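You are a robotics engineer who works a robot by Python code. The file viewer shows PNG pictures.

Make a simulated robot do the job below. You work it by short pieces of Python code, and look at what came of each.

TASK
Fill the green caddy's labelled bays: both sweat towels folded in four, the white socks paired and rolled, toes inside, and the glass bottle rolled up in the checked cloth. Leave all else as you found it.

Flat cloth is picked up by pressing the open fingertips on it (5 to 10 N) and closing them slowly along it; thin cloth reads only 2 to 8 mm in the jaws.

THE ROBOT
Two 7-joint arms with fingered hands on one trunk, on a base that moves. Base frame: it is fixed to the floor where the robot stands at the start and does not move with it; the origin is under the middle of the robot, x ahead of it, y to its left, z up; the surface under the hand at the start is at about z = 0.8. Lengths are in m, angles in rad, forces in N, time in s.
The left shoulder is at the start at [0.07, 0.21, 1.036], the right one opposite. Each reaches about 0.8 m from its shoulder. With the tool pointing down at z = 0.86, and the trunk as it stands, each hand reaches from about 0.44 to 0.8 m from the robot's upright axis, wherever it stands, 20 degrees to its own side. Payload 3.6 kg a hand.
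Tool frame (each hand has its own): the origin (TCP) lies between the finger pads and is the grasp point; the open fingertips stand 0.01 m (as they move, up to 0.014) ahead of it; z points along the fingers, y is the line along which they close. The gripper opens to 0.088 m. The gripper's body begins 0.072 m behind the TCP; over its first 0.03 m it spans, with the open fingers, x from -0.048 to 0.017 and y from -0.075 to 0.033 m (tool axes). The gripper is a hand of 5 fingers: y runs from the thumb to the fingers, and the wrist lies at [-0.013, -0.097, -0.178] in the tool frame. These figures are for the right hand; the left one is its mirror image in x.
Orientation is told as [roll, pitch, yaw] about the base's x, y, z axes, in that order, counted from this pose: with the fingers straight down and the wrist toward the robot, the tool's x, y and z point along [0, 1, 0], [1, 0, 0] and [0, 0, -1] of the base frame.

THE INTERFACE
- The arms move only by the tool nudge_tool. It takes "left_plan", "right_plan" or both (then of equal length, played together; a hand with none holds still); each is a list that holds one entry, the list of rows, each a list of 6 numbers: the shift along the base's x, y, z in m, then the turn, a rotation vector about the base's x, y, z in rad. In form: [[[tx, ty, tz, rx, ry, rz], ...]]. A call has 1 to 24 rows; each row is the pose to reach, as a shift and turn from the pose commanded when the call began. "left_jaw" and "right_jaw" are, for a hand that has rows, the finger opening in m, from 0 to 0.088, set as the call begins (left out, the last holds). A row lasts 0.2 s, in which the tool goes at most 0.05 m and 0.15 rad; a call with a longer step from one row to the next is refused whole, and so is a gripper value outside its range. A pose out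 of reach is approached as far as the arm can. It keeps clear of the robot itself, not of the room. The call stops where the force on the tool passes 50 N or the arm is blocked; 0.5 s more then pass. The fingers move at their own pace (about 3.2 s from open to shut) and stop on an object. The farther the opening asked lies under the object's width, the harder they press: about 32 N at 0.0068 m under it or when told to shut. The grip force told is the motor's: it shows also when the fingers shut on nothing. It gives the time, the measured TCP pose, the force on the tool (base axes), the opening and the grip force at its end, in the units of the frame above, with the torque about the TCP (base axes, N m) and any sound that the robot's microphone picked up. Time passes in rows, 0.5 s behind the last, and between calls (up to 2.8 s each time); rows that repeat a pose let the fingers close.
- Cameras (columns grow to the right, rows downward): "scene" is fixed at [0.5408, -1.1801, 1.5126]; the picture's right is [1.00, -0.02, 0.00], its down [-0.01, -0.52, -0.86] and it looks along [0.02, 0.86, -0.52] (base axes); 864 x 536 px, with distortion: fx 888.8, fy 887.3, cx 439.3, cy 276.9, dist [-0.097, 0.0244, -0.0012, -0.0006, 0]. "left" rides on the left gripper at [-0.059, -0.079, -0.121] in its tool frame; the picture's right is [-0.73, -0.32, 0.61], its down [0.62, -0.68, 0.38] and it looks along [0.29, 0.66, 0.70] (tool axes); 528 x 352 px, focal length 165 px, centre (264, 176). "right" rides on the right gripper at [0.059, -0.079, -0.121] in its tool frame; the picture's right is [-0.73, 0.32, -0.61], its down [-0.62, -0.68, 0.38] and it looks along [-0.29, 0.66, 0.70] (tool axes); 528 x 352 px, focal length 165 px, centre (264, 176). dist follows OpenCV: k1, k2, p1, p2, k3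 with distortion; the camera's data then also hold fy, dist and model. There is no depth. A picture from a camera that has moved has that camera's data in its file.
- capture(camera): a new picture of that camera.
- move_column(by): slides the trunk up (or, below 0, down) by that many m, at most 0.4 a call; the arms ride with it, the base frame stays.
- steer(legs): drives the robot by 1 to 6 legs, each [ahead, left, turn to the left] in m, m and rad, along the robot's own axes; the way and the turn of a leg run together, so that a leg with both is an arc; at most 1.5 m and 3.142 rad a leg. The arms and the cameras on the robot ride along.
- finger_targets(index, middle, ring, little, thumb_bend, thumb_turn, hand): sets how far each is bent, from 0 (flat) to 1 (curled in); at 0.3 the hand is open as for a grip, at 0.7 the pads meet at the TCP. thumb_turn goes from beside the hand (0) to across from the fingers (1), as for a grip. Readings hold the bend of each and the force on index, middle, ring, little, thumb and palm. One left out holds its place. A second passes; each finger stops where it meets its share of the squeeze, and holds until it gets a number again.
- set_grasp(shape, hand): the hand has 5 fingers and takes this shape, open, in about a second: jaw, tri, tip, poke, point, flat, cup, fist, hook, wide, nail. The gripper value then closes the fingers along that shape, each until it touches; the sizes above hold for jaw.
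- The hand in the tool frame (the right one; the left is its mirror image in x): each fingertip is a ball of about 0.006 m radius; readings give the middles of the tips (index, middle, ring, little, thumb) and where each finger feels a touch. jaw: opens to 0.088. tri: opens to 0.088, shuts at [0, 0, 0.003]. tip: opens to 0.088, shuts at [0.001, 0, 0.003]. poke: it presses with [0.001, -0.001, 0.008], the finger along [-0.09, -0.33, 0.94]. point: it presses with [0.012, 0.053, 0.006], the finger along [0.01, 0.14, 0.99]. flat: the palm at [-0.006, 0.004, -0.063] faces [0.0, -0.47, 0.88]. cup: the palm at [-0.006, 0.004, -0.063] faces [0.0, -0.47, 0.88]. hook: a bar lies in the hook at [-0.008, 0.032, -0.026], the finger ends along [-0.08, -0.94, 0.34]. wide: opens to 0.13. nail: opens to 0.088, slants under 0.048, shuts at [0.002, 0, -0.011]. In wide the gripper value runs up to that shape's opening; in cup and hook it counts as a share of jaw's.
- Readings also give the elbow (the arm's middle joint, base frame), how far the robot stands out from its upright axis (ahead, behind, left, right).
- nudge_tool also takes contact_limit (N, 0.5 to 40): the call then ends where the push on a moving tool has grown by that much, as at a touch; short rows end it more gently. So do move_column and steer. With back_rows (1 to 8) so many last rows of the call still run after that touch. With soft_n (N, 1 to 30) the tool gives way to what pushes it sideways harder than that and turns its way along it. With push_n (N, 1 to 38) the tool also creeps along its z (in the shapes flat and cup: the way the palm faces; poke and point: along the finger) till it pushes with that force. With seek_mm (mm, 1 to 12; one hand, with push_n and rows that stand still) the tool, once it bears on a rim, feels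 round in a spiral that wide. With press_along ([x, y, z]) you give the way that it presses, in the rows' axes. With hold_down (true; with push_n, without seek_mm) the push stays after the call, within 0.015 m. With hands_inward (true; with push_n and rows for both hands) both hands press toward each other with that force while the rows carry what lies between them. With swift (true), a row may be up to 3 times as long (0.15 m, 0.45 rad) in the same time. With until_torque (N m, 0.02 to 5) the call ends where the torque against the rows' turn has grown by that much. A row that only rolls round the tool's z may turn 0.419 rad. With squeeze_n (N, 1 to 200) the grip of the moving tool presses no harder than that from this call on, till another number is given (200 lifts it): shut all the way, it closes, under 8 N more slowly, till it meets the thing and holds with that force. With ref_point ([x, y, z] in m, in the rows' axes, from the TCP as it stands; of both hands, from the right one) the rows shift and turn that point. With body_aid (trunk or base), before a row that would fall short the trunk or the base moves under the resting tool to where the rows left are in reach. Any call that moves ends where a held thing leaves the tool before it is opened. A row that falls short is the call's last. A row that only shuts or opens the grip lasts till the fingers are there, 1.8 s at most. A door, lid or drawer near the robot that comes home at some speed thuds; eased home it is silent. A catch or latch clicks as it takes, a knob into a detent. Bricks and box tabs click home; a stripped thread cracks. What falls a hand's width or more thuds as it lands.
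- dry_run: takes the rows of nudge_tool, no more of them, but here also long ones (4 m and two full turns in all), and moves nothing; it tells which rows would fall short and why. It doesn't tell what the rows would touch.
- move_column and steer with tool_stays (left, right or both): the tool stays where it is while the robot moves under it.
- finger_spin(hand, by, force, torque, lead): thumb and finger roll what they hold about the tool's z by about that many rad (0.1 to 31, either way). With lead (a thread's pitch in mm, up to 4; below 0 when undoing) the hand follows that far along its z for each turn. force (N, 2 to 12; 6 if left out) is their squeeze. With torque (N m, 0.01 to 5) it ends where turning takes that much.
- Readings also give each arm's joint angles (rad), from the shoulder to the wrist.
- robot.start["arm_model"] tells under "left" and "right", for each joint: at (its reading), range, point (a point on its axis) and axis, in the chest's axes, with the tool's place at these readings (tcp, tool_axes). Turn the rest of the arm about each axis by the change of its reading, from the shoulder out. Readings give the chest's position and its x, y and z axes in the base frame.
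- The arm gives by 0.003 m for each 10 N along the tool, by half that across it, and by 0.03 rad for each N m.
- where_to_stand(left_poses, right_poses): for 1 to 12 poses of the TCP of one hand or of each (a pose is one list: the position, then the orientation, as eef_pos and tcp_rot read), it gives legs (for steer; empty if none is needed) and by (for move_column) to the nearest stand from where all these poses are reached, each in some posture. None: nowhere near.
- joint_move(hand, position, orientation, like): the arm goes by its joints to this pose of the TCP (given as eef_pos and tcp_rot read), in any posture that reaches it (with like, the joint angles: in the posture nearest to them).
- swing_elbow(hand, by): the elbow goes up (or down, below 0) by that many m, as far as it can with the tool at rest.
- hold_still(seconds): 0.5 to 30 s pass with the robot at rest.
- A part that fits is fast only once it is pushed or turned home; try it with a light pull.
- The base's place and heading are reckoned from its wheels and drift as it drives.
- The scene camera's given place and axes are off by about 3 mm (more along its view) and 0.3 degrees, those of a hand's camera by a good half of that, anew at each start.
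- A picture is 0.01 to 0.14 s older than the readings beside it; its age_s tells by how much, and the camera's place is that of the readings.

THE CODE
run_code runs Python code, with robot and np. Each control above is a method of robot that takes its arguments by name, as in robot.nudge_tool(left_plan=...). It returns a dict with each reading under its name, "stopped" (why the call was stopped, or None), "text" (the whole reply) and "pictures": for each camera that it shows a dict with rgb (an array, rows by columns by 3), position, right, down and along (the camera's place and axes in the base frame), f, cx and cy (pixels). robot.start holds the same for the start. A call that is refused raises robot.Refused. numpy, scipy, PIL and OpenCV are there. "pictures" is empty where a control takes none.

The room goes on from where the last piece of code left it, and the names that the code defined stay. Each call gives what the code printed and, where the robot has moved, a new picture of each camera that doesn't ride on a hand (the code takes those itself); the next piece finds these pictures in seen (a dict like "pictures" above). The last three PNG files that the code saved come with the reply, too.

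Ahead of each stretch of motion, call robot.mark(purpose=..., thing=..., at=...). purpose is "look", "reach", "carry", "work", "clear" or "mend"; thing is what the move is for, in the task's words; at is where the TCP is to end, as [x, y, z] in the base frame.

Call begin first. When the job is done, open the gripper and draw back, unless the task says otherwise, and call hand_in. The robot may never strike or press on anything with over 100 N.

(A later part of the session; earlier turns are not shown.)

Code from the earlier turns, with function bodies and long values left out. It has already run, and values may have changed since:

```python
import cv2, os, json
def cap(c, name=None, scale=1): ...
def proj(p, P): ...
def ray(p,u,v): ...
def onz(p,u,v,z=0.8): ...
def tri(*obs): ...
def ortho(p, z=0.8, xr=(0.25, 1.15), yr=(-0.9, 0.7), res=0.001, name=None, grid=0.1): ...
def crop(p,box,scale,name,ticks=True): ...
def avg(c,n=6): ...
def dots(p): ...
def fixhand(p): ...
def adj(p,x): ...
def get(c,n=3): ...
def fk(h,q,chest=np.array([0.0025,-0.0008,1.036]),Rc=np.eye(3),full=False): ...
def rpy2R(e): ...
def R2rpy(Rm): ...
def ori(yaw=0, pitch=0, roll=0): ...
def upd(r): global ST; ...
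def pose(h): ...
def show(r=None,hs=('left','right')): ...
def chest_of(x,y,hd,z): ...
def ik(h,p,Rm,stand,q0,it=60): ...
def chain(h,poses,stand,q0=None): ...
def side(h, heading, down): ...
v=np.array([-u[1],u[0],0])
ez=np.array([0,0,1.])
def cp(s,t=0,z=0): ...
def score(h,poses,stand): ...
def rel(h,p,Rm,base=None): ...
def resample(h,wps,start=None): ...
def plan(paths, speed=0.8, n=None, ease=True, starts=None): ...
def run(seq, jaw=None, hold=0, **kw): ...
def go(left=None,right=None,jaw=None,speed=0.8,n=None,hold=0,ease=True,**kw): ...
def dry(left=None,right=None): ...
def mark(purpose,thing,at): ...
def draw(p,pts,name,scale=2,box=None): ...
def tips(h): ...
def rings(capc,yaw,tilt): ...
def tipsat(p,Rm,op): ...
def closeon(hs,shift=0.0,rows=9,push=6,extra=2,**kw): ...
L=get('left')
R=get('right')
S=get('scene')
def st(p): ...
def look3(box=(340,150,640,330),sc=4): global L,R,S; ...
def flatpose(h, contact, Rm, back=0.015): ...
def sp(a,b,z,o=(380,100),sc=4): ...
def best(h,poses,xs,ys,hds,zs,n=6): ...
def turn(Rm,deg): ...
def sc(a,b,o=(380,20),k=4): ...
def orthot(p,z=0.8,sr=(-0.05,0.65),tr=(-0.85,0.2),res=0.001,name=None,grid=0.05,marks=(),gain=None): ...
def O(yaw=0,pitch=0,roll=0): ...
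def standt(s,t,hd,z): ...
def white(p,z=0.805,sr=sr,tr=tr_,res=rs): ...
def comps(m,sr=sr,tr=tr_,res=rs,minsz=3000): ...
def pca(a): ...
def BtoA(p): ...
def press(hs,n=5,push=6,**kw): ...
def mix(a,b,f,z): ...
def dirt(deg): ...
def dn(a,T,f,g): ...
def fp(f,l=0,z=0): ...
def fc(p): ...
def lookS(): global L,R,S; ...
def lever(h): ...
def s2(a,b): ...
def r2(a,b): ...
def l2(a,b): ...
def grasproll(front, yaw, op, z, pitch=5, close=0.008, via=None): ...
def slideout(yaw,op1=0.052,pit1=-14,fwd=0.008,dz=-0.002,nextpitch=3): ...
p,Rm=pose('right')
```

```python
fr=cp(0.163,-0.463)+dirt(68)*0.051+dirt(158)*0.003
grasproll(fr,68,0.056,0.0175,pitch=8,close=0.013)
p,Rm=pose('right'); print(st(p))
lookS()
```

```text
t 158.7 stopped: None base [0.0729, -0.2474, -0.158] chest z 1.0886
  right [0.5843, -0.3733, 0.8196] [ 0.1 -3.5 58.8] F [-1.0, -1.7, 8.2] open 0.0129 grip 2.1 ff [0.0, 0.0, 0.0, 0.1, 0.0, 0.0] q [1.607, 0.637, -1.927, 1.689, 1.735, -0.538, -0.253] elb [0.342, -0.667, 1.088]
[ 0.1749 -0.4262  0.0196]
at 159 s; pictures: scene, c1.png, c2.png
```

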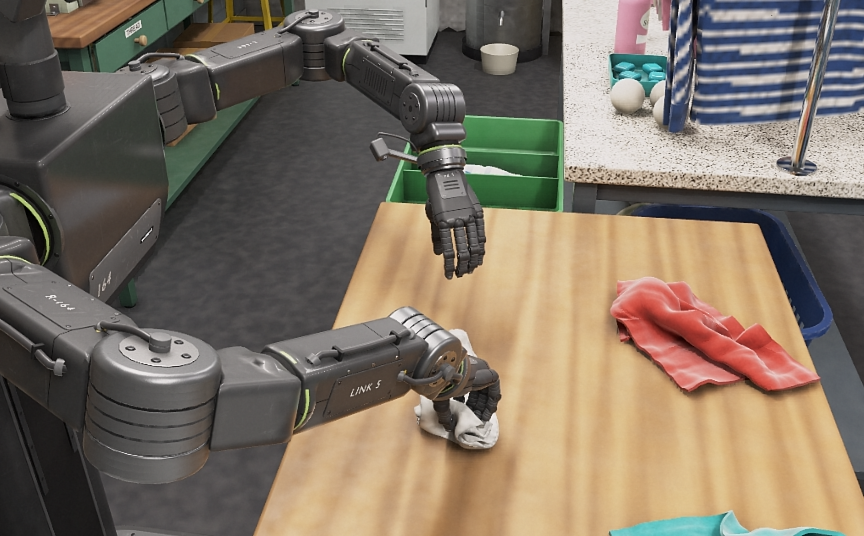

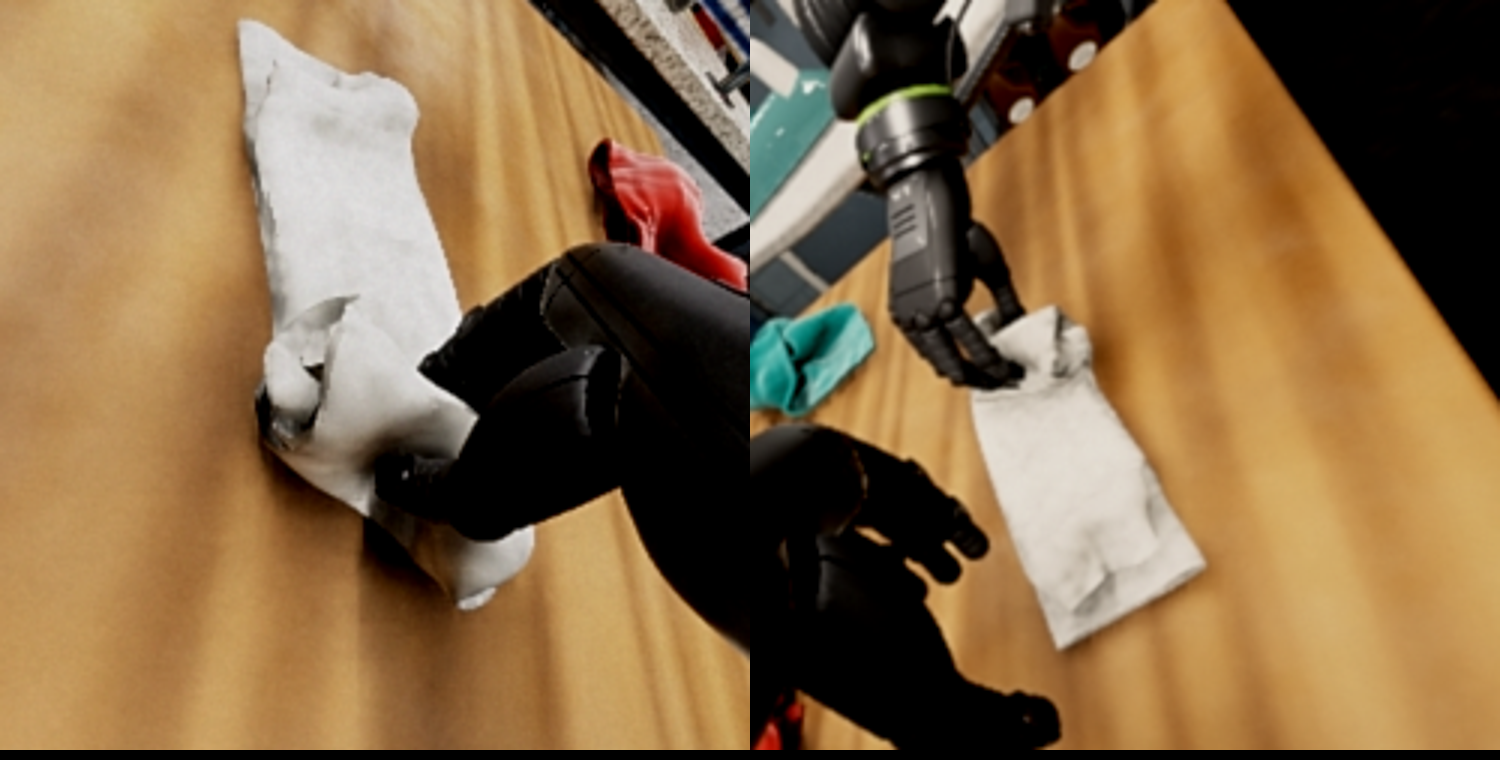

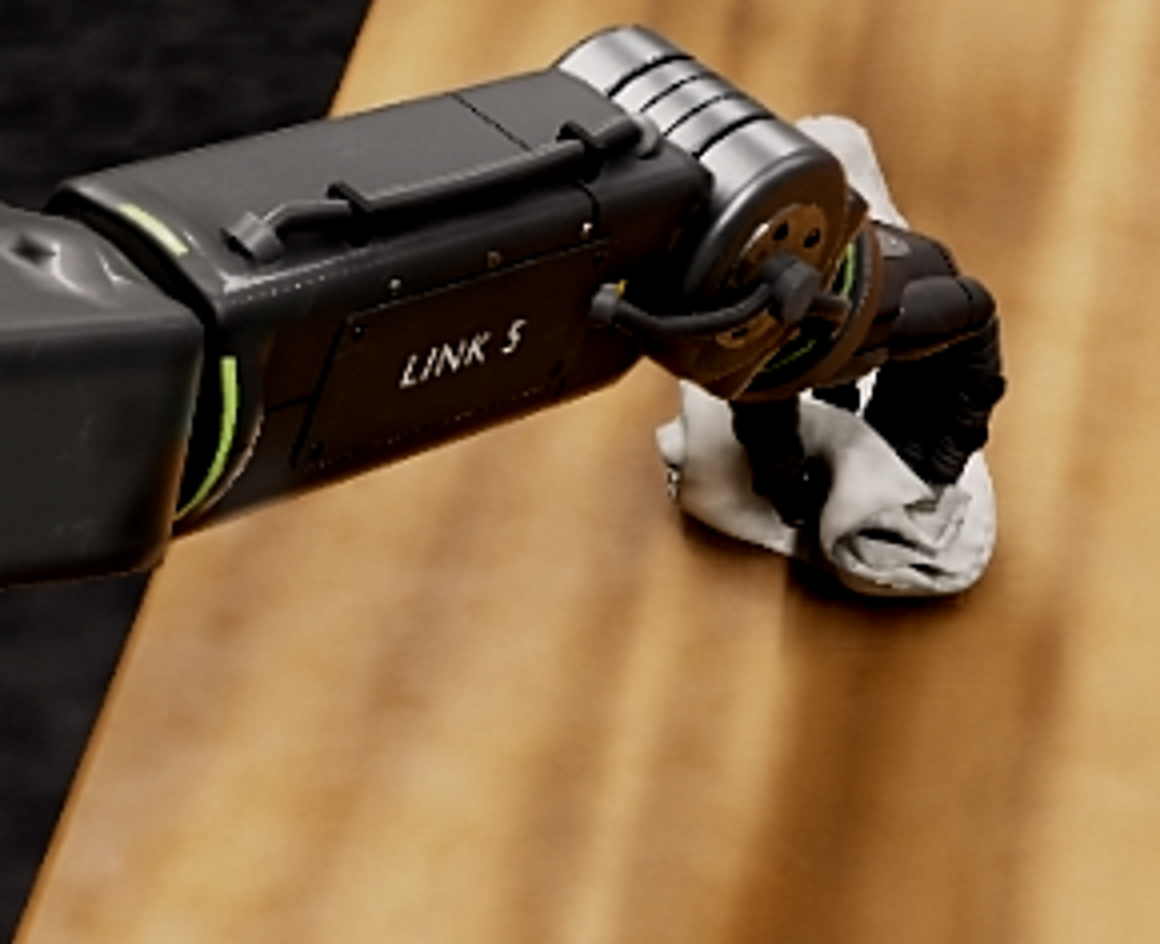

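```python
pl,Rl=pose('left')
mark('work','white socks',cp(0.163,-0.368,0.036))
go(right=[(cp(0.175,-0.418,0.043),O(76,-10)),(cp(0.172,-0.397,0.055),O(89,-28)),(cp(0.163,-0.368,0.037),O(103,-46))],left=[(pl+v*0.025+ez*0.0,Rl),(pl+v*0.055+ez*0.0,Rl),(pl+v*0.085+ez*0.0,Rl)],n=15); show(hs=['right'])
lookS()
```

```text
t 162.3 stopped: None base [0.0729, -0.2474, -0.158] chest z 1.0886
  right [0.5818, -0.3132, 0.8342] [ 0.3 46.3 94.3] F [-1.0, -0.4, -0.5] open 0.0101 grip 0.6 ff [0.1, 0.0, 0.1, 0.0, 0.0, 0.1] q [1.71, -0.063, -2.004, 1.183, 1.785, -1.356, -0.614] elb [0.414, -0.47, 1.119]
at 163 s; pictures: scene, c1.png, c2.png
```

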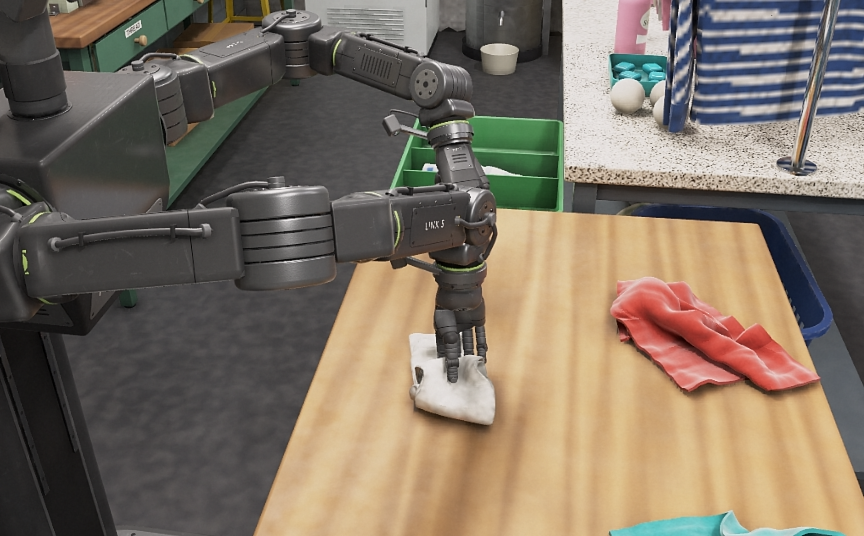

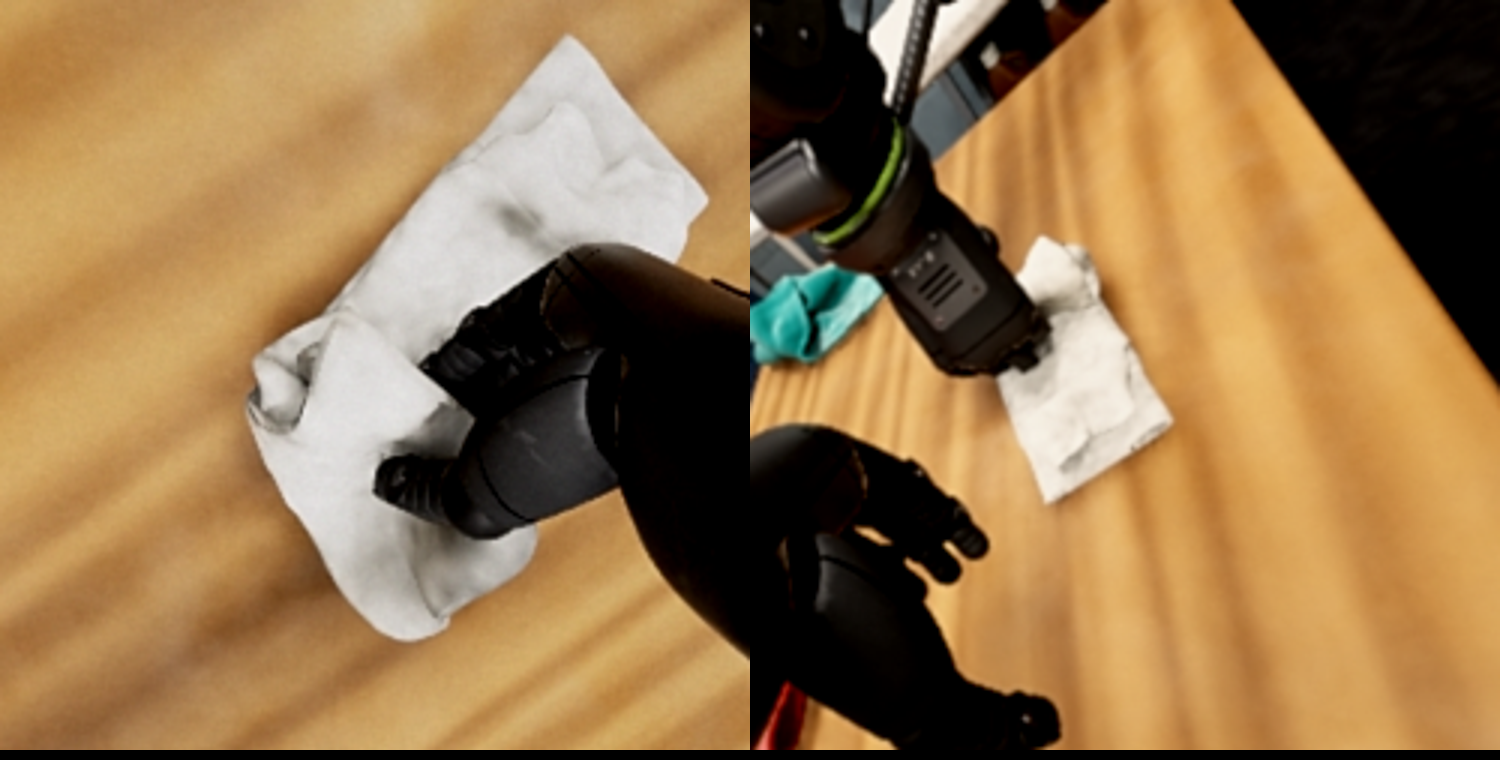

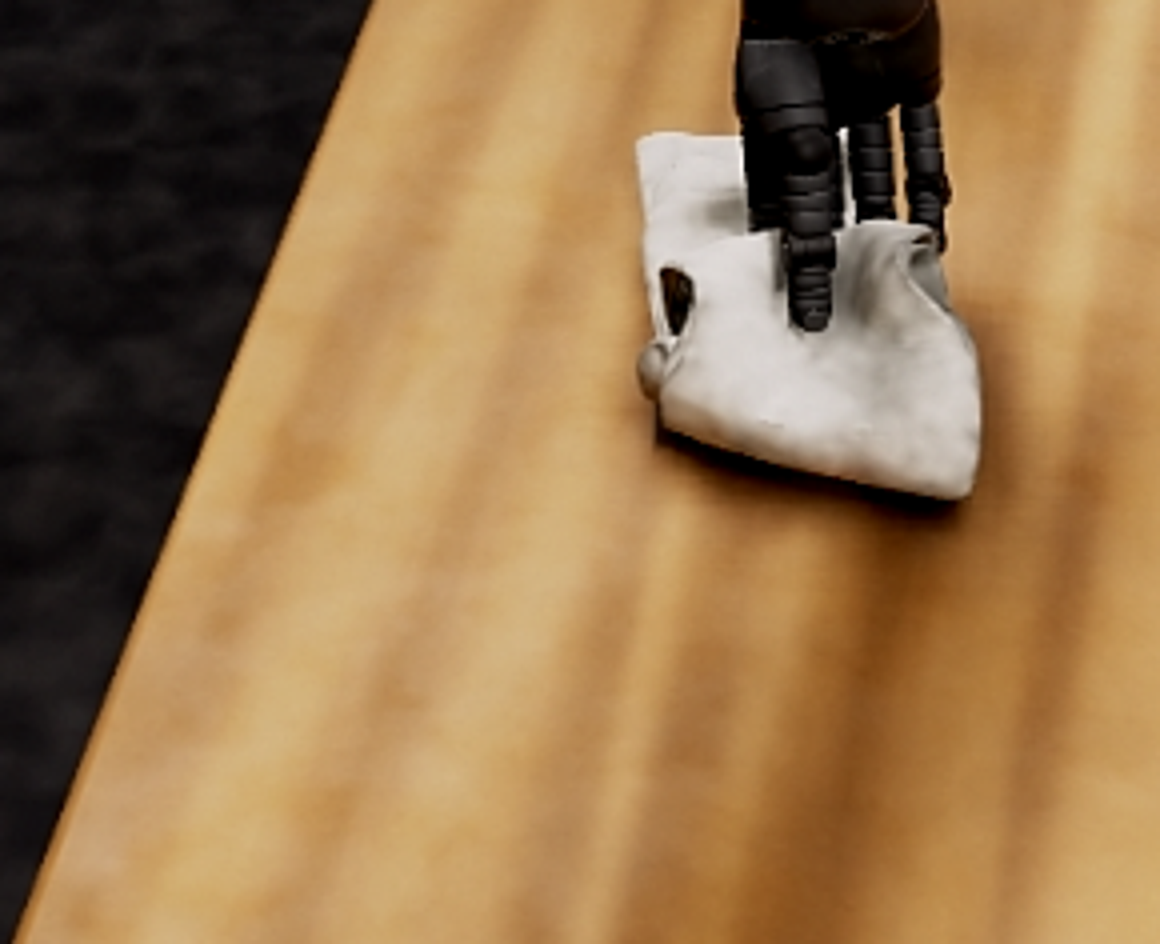

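```python
print([st(t) for t in tips('right')])
slideout(103,op1=0.052,fwd=0.002,dz=-0.003)
lookS()
orthot(L,0.82,(0.03,0.3),(-0.5,-0.14),0.0004,'c3.png',0.05,gain=(100,255))
```

```text
[array([ 0.1577, -0.3636,  0.0229]), array([ 0.1708, -0.3597,  0.0234]), array([ 0.1855, -0.3576,  0.0297]), array([ 0.1955, -0.3473,  0.0359]), array([ 0.1647, -0.3794,  0.042 ])]
t 167.0 stopped: None base [0.0729, -0.2473, -0.158] chest z 1.0884
  right [0.5794, -0.292, 0.8784] [-0.2 -3.  94.1] F [-0.7, 0.4, 0.3] open 0.0521 grip 0.0 ff [0.0, 0.0, 0.1, 0.0, 0.0, 0.0] q [1.518, 0.382, -1.606, 1.407, 2.079, -1.037, -0.948] elb [0.385, -0.6, 1.072]
at 167 s; pictures: scene, c1.png, c2.png, c3.png
```

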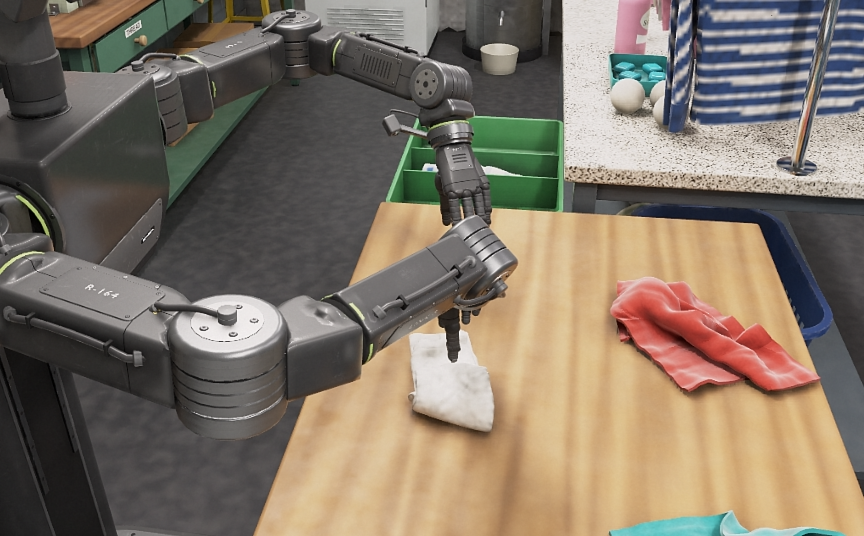

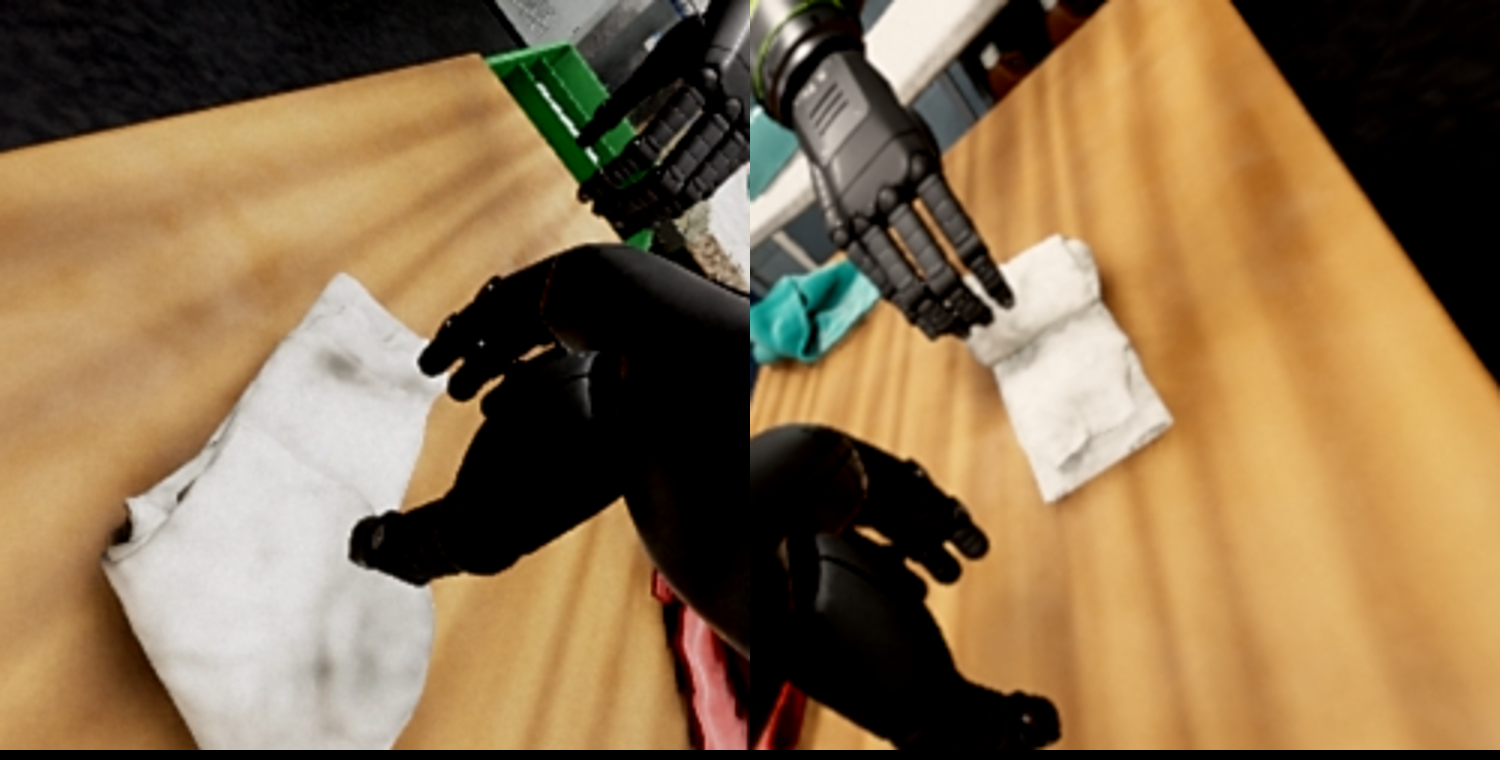

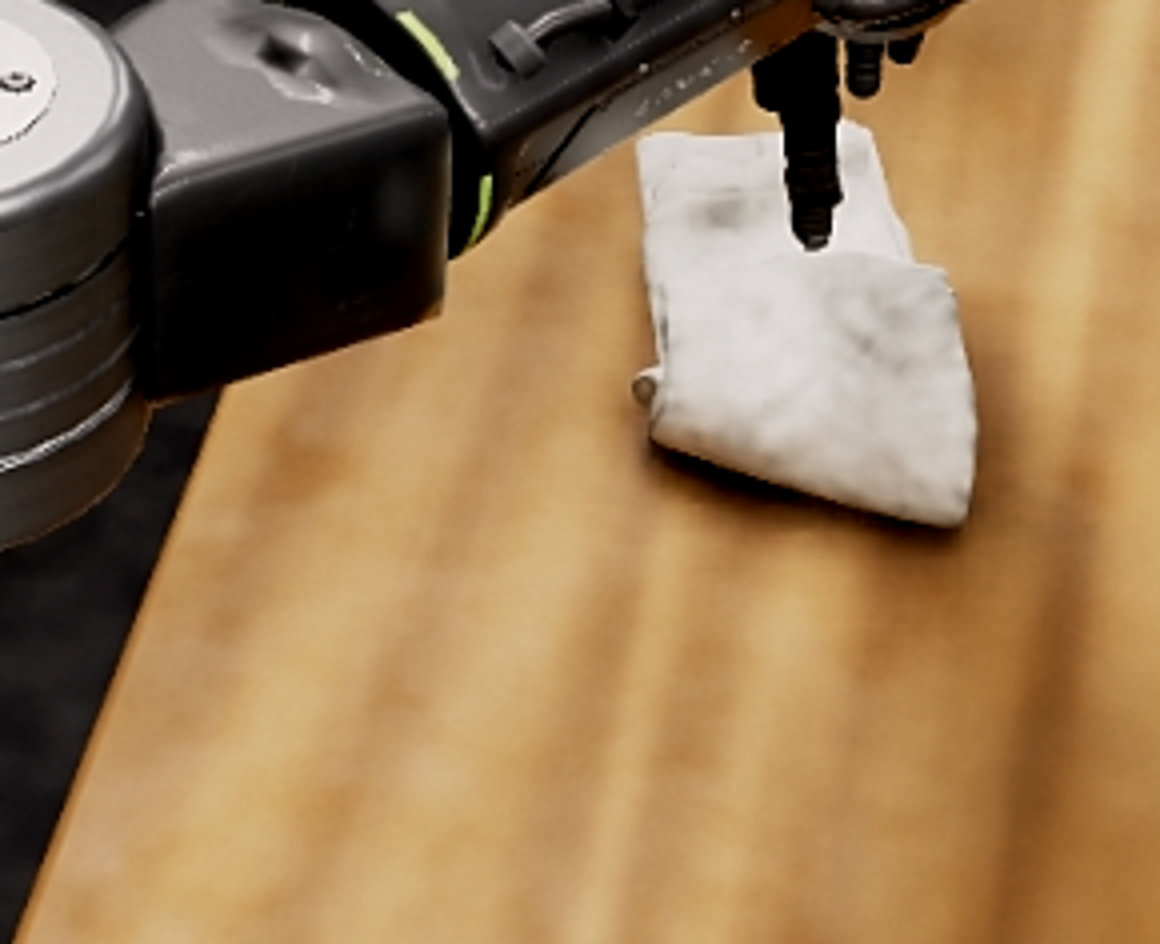

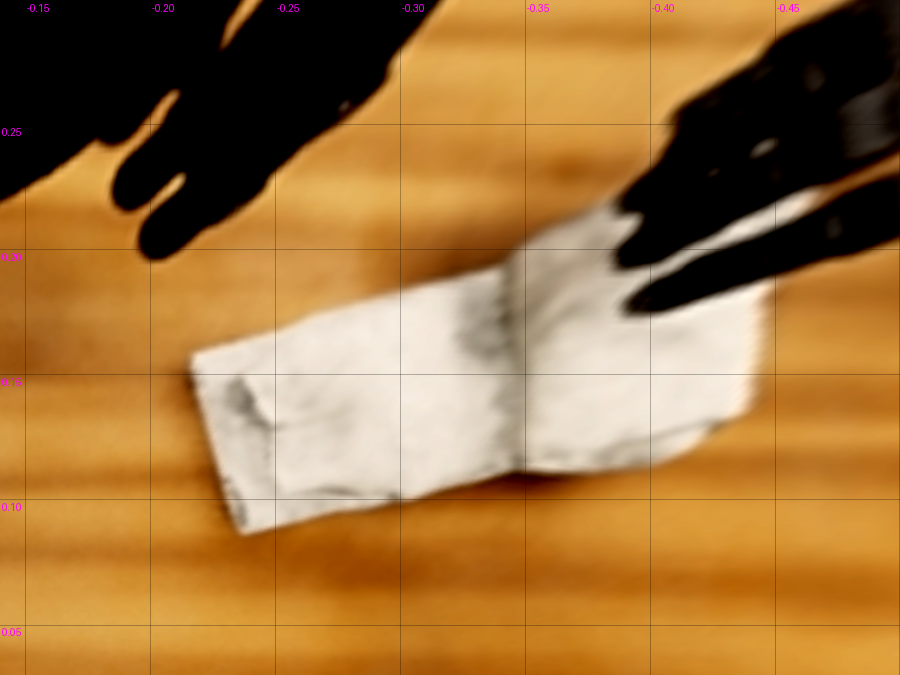

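```python
print('rear mid',st(onz(*s2(790,482),0.808)),st(onz(*s2(655,432),0.808)),st(onz(*s2(960,522),0.808)))
dry(right=[(cp(0.16,-0.39,0.02),O(82,5)),(cp(0.155,-0.35,0.07),O(95,-20)),(cp(0.14,-0.305,0.04),O(108,-42))])
rc=onz(*s2(790,482),0.808); rc[2]=0.8
fr=rc+dirt(80)*0.052+dirt(170)*0.003
grasproll(fr,80,0.058,0.0185,pitch=9,close=0.016)
p,Rm=pose('right'); print(st(p))
lookS()
```

```text
rear mid [ 0.1646 -0.4242  0.008 ] [ 0.121  -0.4068  0.008 ] [ 0.2166 -0.4354  0.008 ]
every row is in reach
t 171.8 stopped: None base [0.0729, -0.2474, -0.158] chest z 1.0891
  right [0.5833, -0.3329, 0.8204] [-0.1 -3.5 70.7] F [-0.9, -1.8, 7.2] open 0.0131 grip 0.8 ff [0.1, 0.1, 0.0, 0.0, 0.1, 0.1] q [1.482, 0.543, -1.749, 1.59, 1.822, -0.696, -0.518] elb [0.359, -0.643, 1.059]
[ 0.1676 -0.3865  0.0204]
at 172 s; pictures: scene, c1.png, c2.png
```

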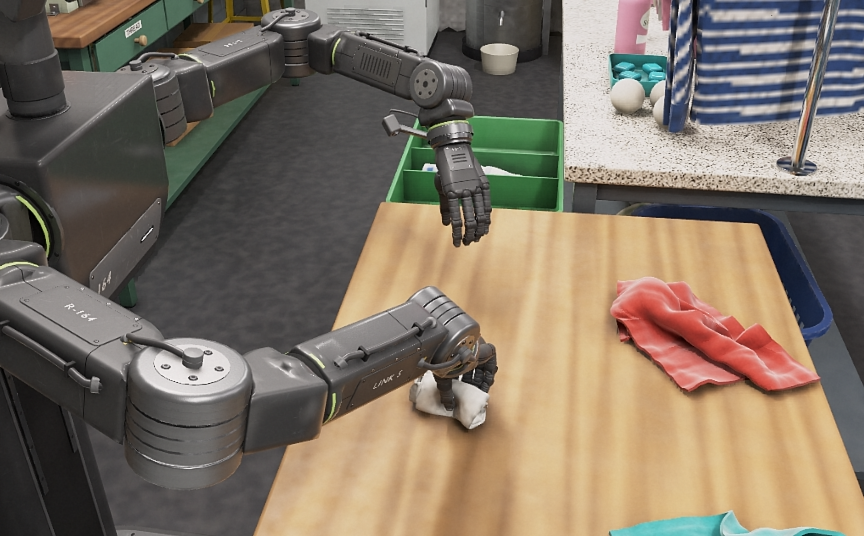

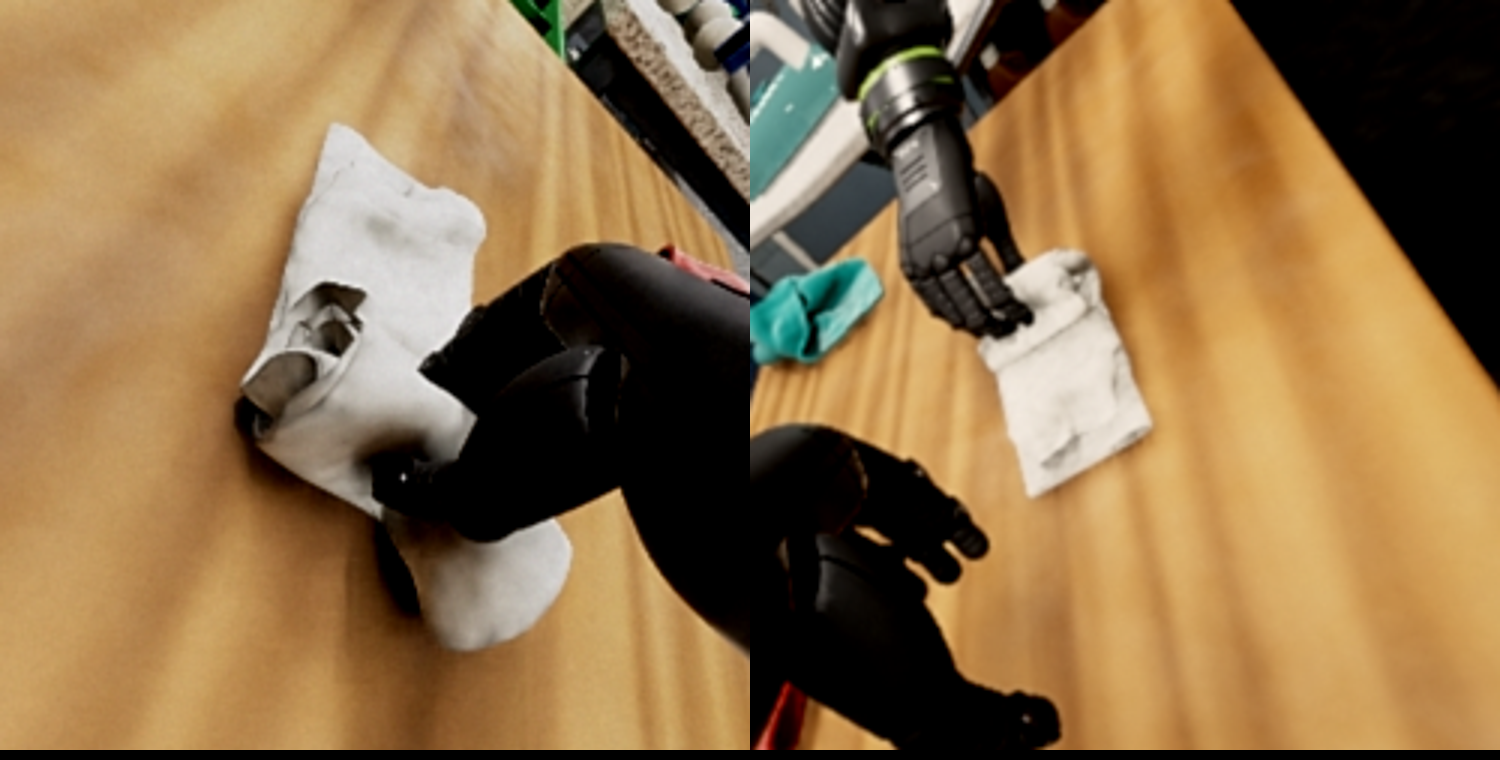

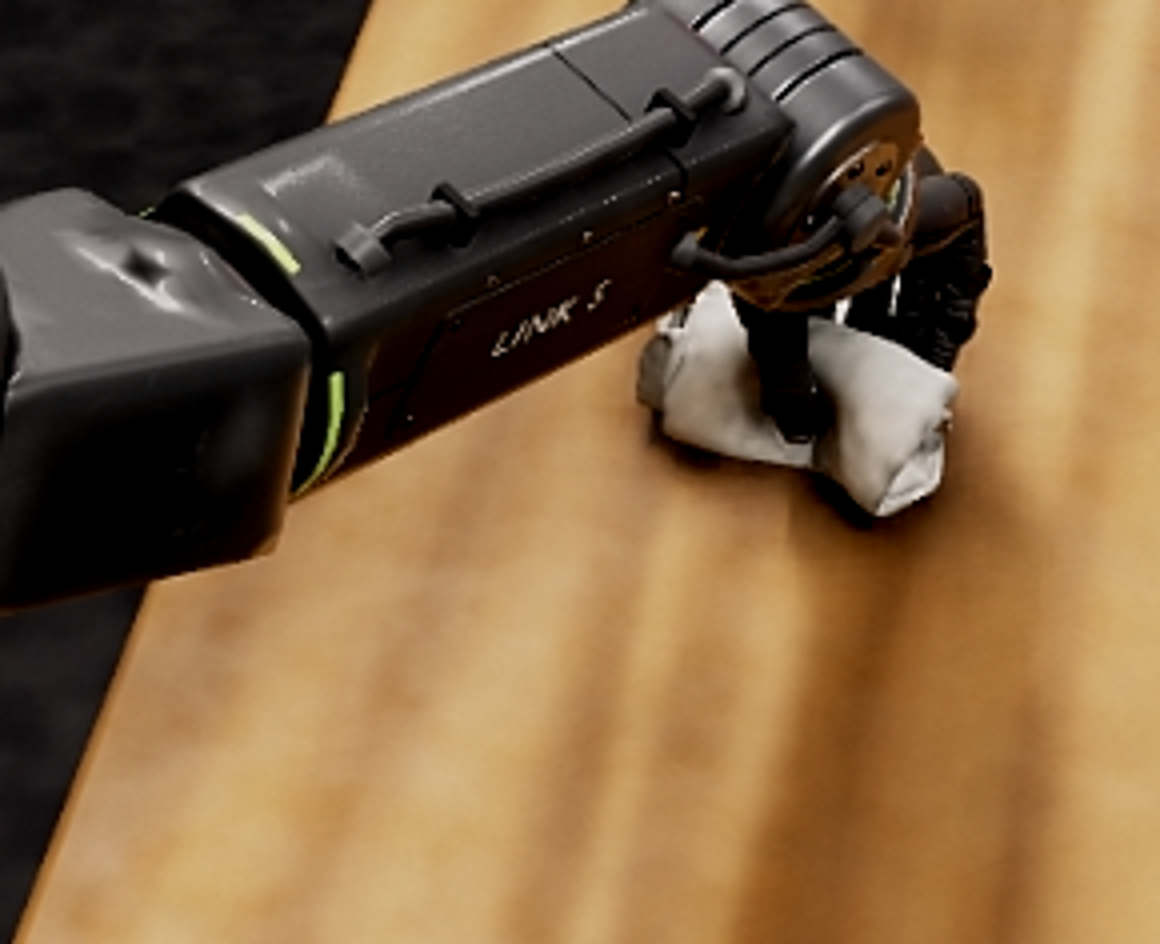

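```python
mark('work','white socks',cp(0.143,-0.312,0.042))
go(right=[(cp(0.167,-0.376,0.046),O(86,-10)),(cp(0.157,-0.348,0.062),O(96,-27)),(cp(0.143,-0.312,0.042),O(108,-43))],n=15); show(hs=['right'])
lookS(); os.replace('c1.png','c3.png')
slideout(108,op1=0.054,fwd=0.002,dz=-0.003)
lookS()
```

```text
t 175.7 stopped: None base [0.0729, -0.2473, -0.158] chest z 1.0889
  right [0.5712, -0.255, 0.8393] [ 0.1 43.1 98.9] F [-0.8, -0.1, -0.7] open 0.0116 grip 0.1 ff [0.0, 0.1, 0.1, 0.0, 0.0, 0.1] q [1.648, -0.152, -1.876, 1.129, 1.716, -1.403, -0.628] elb [0.415, -0.441, 1.104]
t 179.3 stopped: None base [0.0729, -0.2473, -0.158] chest z 1.0904
  right [0.5666, -0.2326, 0.8851] [ 0.  -3.3 99. ] F [-0.2, 0.1, 0.0] open 0.0549 grip 0.0 ff [0.0, 0.0, 0.0, 0.0, 0.0, 0.0] q [1.466, 0.237, -1.518, 1.356, 1.997, -1.091, -0.904] elb [0.4, -0.558, 1.06]
at 179 s; pictures: scene, c3.png, c1.png, c2.png
```

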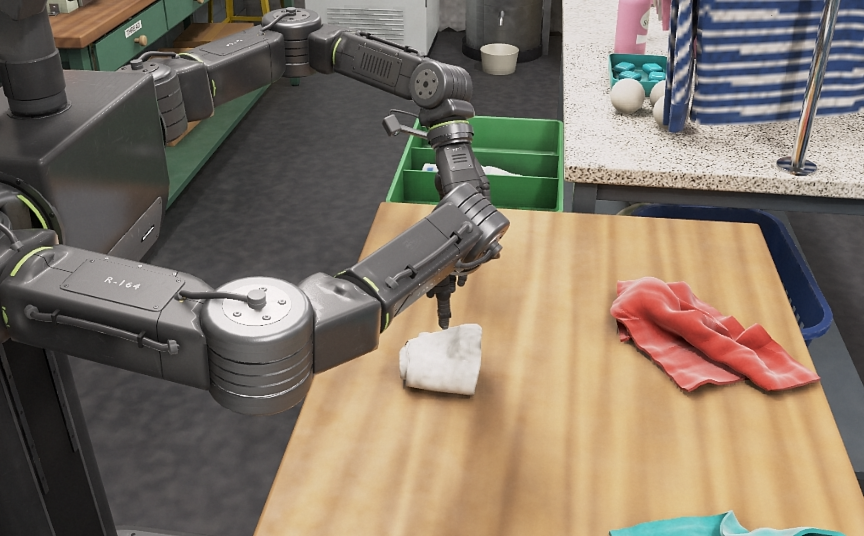

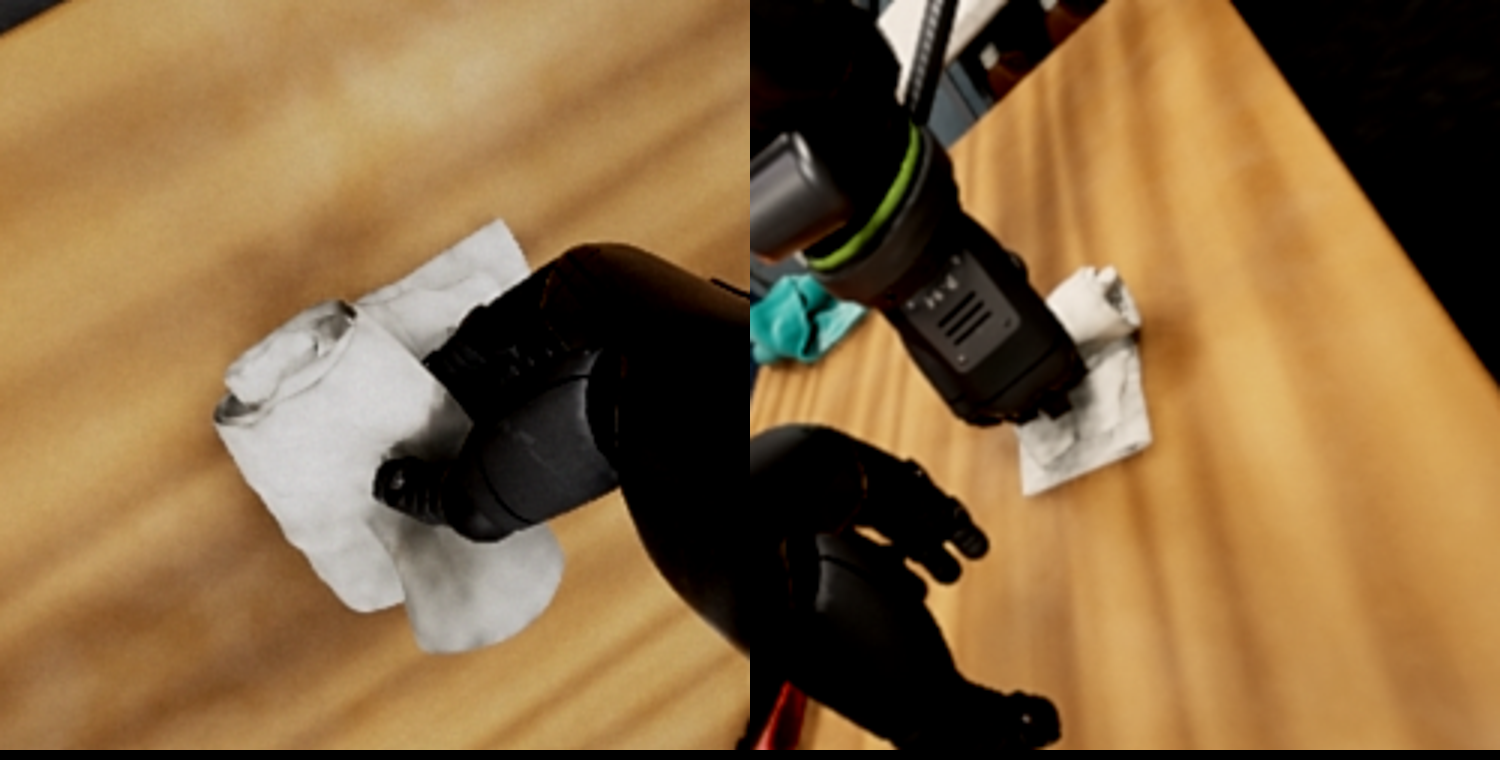

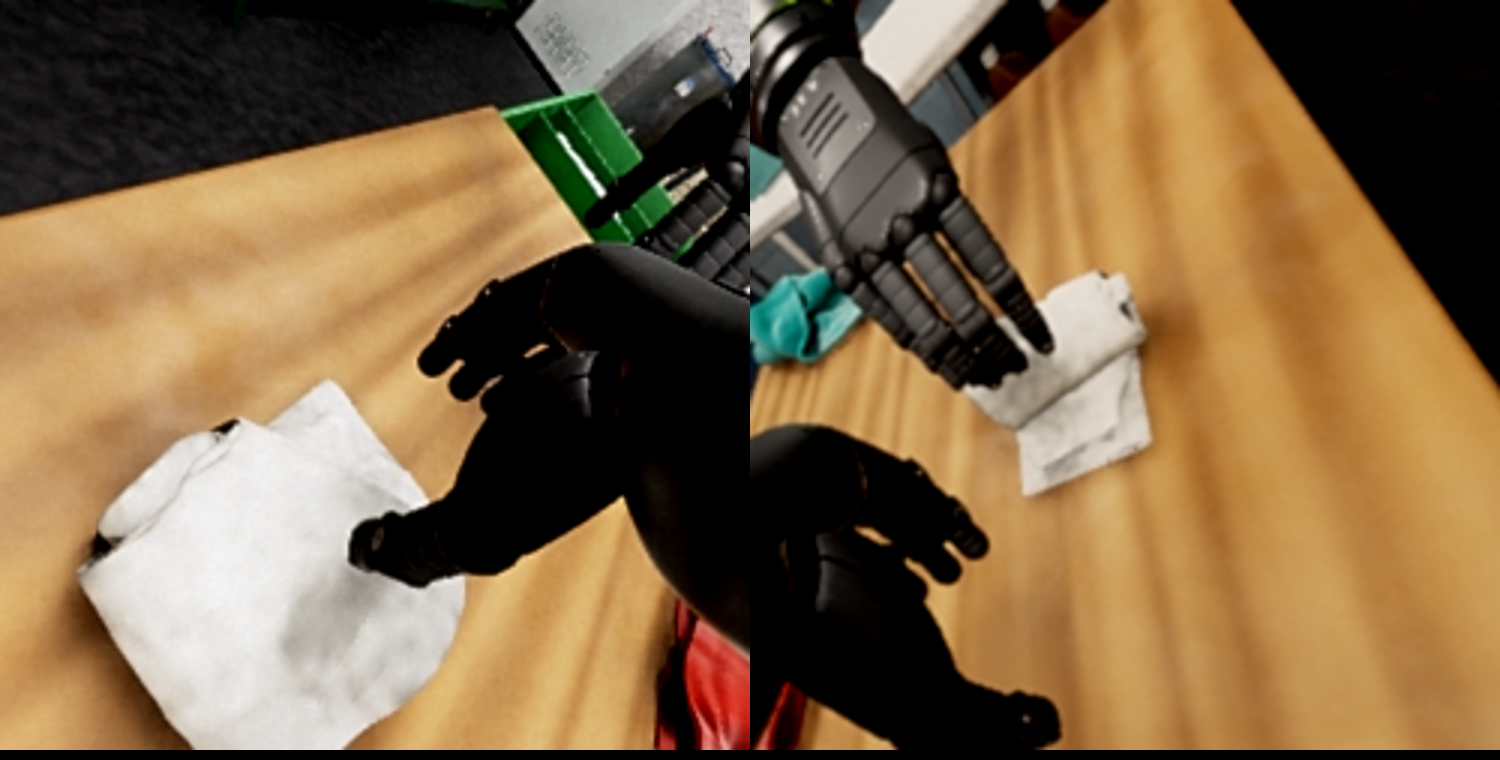

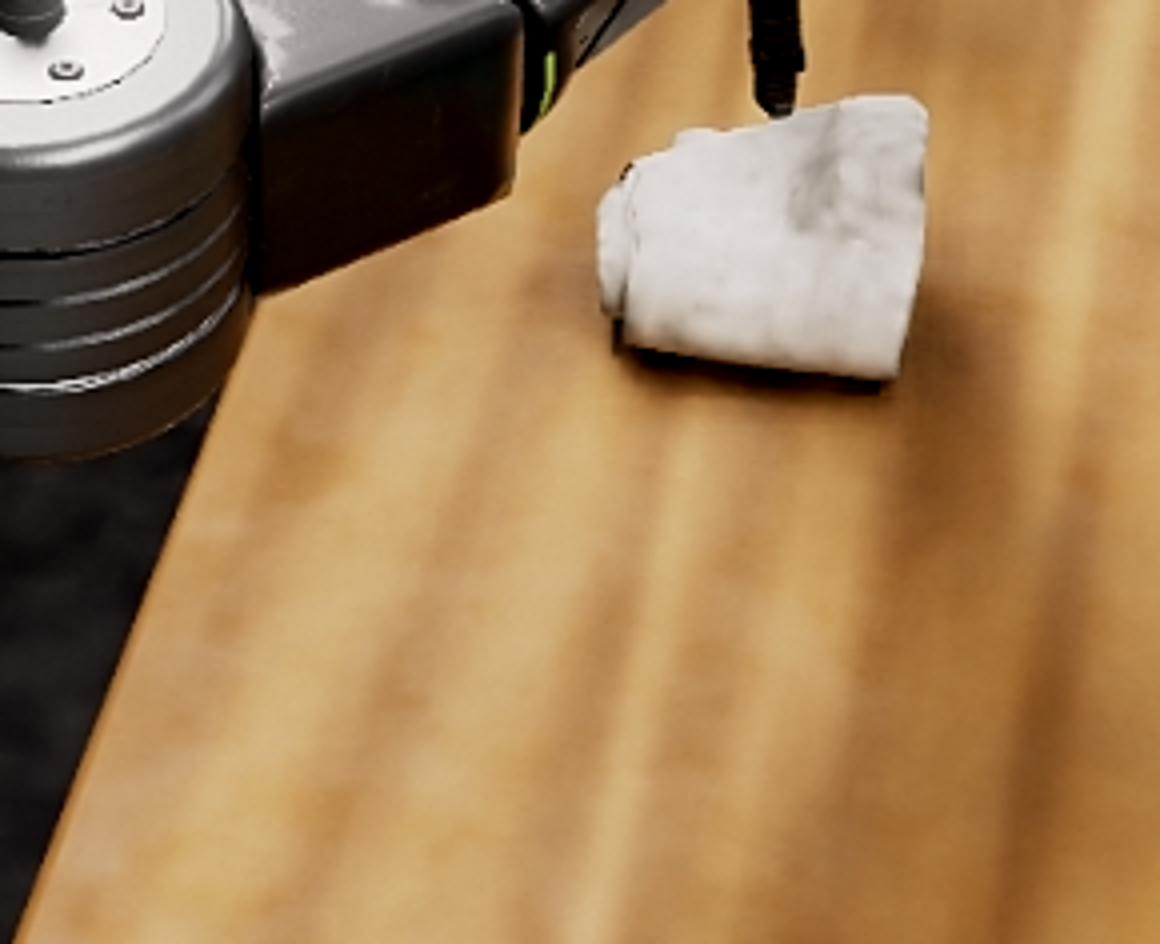

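```python
rc=onz(*s2(762,355),0.812); print('rear',st(rc),st(onz(*s2(628,335),0.812)),st(onz(*s2(897,368),0.812))); rc[2]=0.8
print('cuff',st(onz(*l2(1025,493),0.803)),st(onz(*l2(1152,442),0.803)),'front',st(onz(*l2(1075,385),0.812)))
dry(right=[(cp(0.147,-0.32,0.022),O(90,5)),(cp(0.145,-0.29,0.065),O(96,-20)),(cp(0.14,-0.26,0.045),O(100,-38))])
```

```text
rear [ 0.149  -0.3703  0.012 ] [ 0.106  -0.3661  0.012 ] [ 0.1914 -0.3711  0.012 ]
cuff [ 0.1816 -0.2406  0.003 ] [ 0.1022 -0.2426  0.003 ] front [ 0.1378 -0.2971  0.012 ]
every row is in reach
at 179 s; pictures: scene
```

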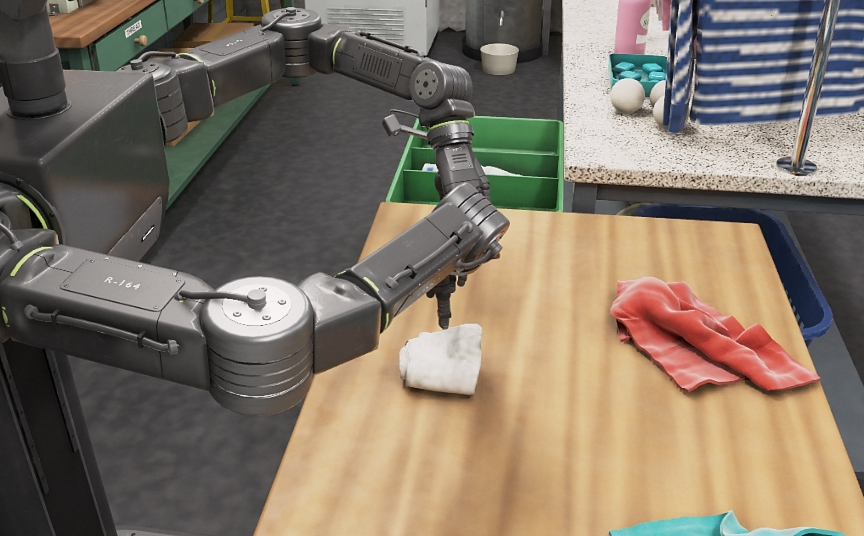

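```python
fr=cp(0.145,-0.369)+dirt(92)*0.056
grasproll(fr,92,0.062,0.0205,pitch=10,close=0.018)
p,Rm=pose('right'); print(st(p)); pl,Rl=pose('left')
lookS(); os.replace('c1.png','c3.png')
mark('work','white socks',cp(0.14,-0.258,0.045))
go(right=[(cp(0.145,-0.32,0.048),O(93,-10)),(cp(0.143,-0.293,0.064),O(95,-25)),(cp(0.141,-0.258,0.045),O(97,-39))],left=[(pl+v*0.025,Rl),(pl+v*0.045,Rl),(pl+v*0.06,Rl)],n=15); show(hs=['right'])
lookS()
```

```text
t 183.7 stopped: None base [0.0729, -0.2474, -0.158] chest z 1.0893
  right [0.5685, -0.2714, 0.8243] [-0.1 -4.2 82.9] F [-0.8, -1.6, 13.7] open 0.0148 grip 2.2 ff [0.0, 0.0, 0.0, 0.1, 0.0, 0.0] q [1.403, 0.398, -1.632, 1.513, 1.845, -0.82, -0.67] elb [0.379, -0.604, 1.039]
[ 0.1434 -0.328   0.0243]
t 187.4 stopped: None base [0.0729, -0.2473, -0.158] chest z 1.0894
  right [0.5776, -0.2015, 0.8402] [ 0.  39.4 88. ] F [-1.3, 0.0, 0.1] open 0.0144 grip 0.5 ff [0.0, 0.0, 0.0, 0.0, 0.0, 0.0] q [1.604, -0.325, -1.85, 0.845, 1.766, -1.41, -0.548] elb [0.406, -0.389, 1.091]
at 188 s; pictures: scene, c3.png, c1.png, c2.png
```

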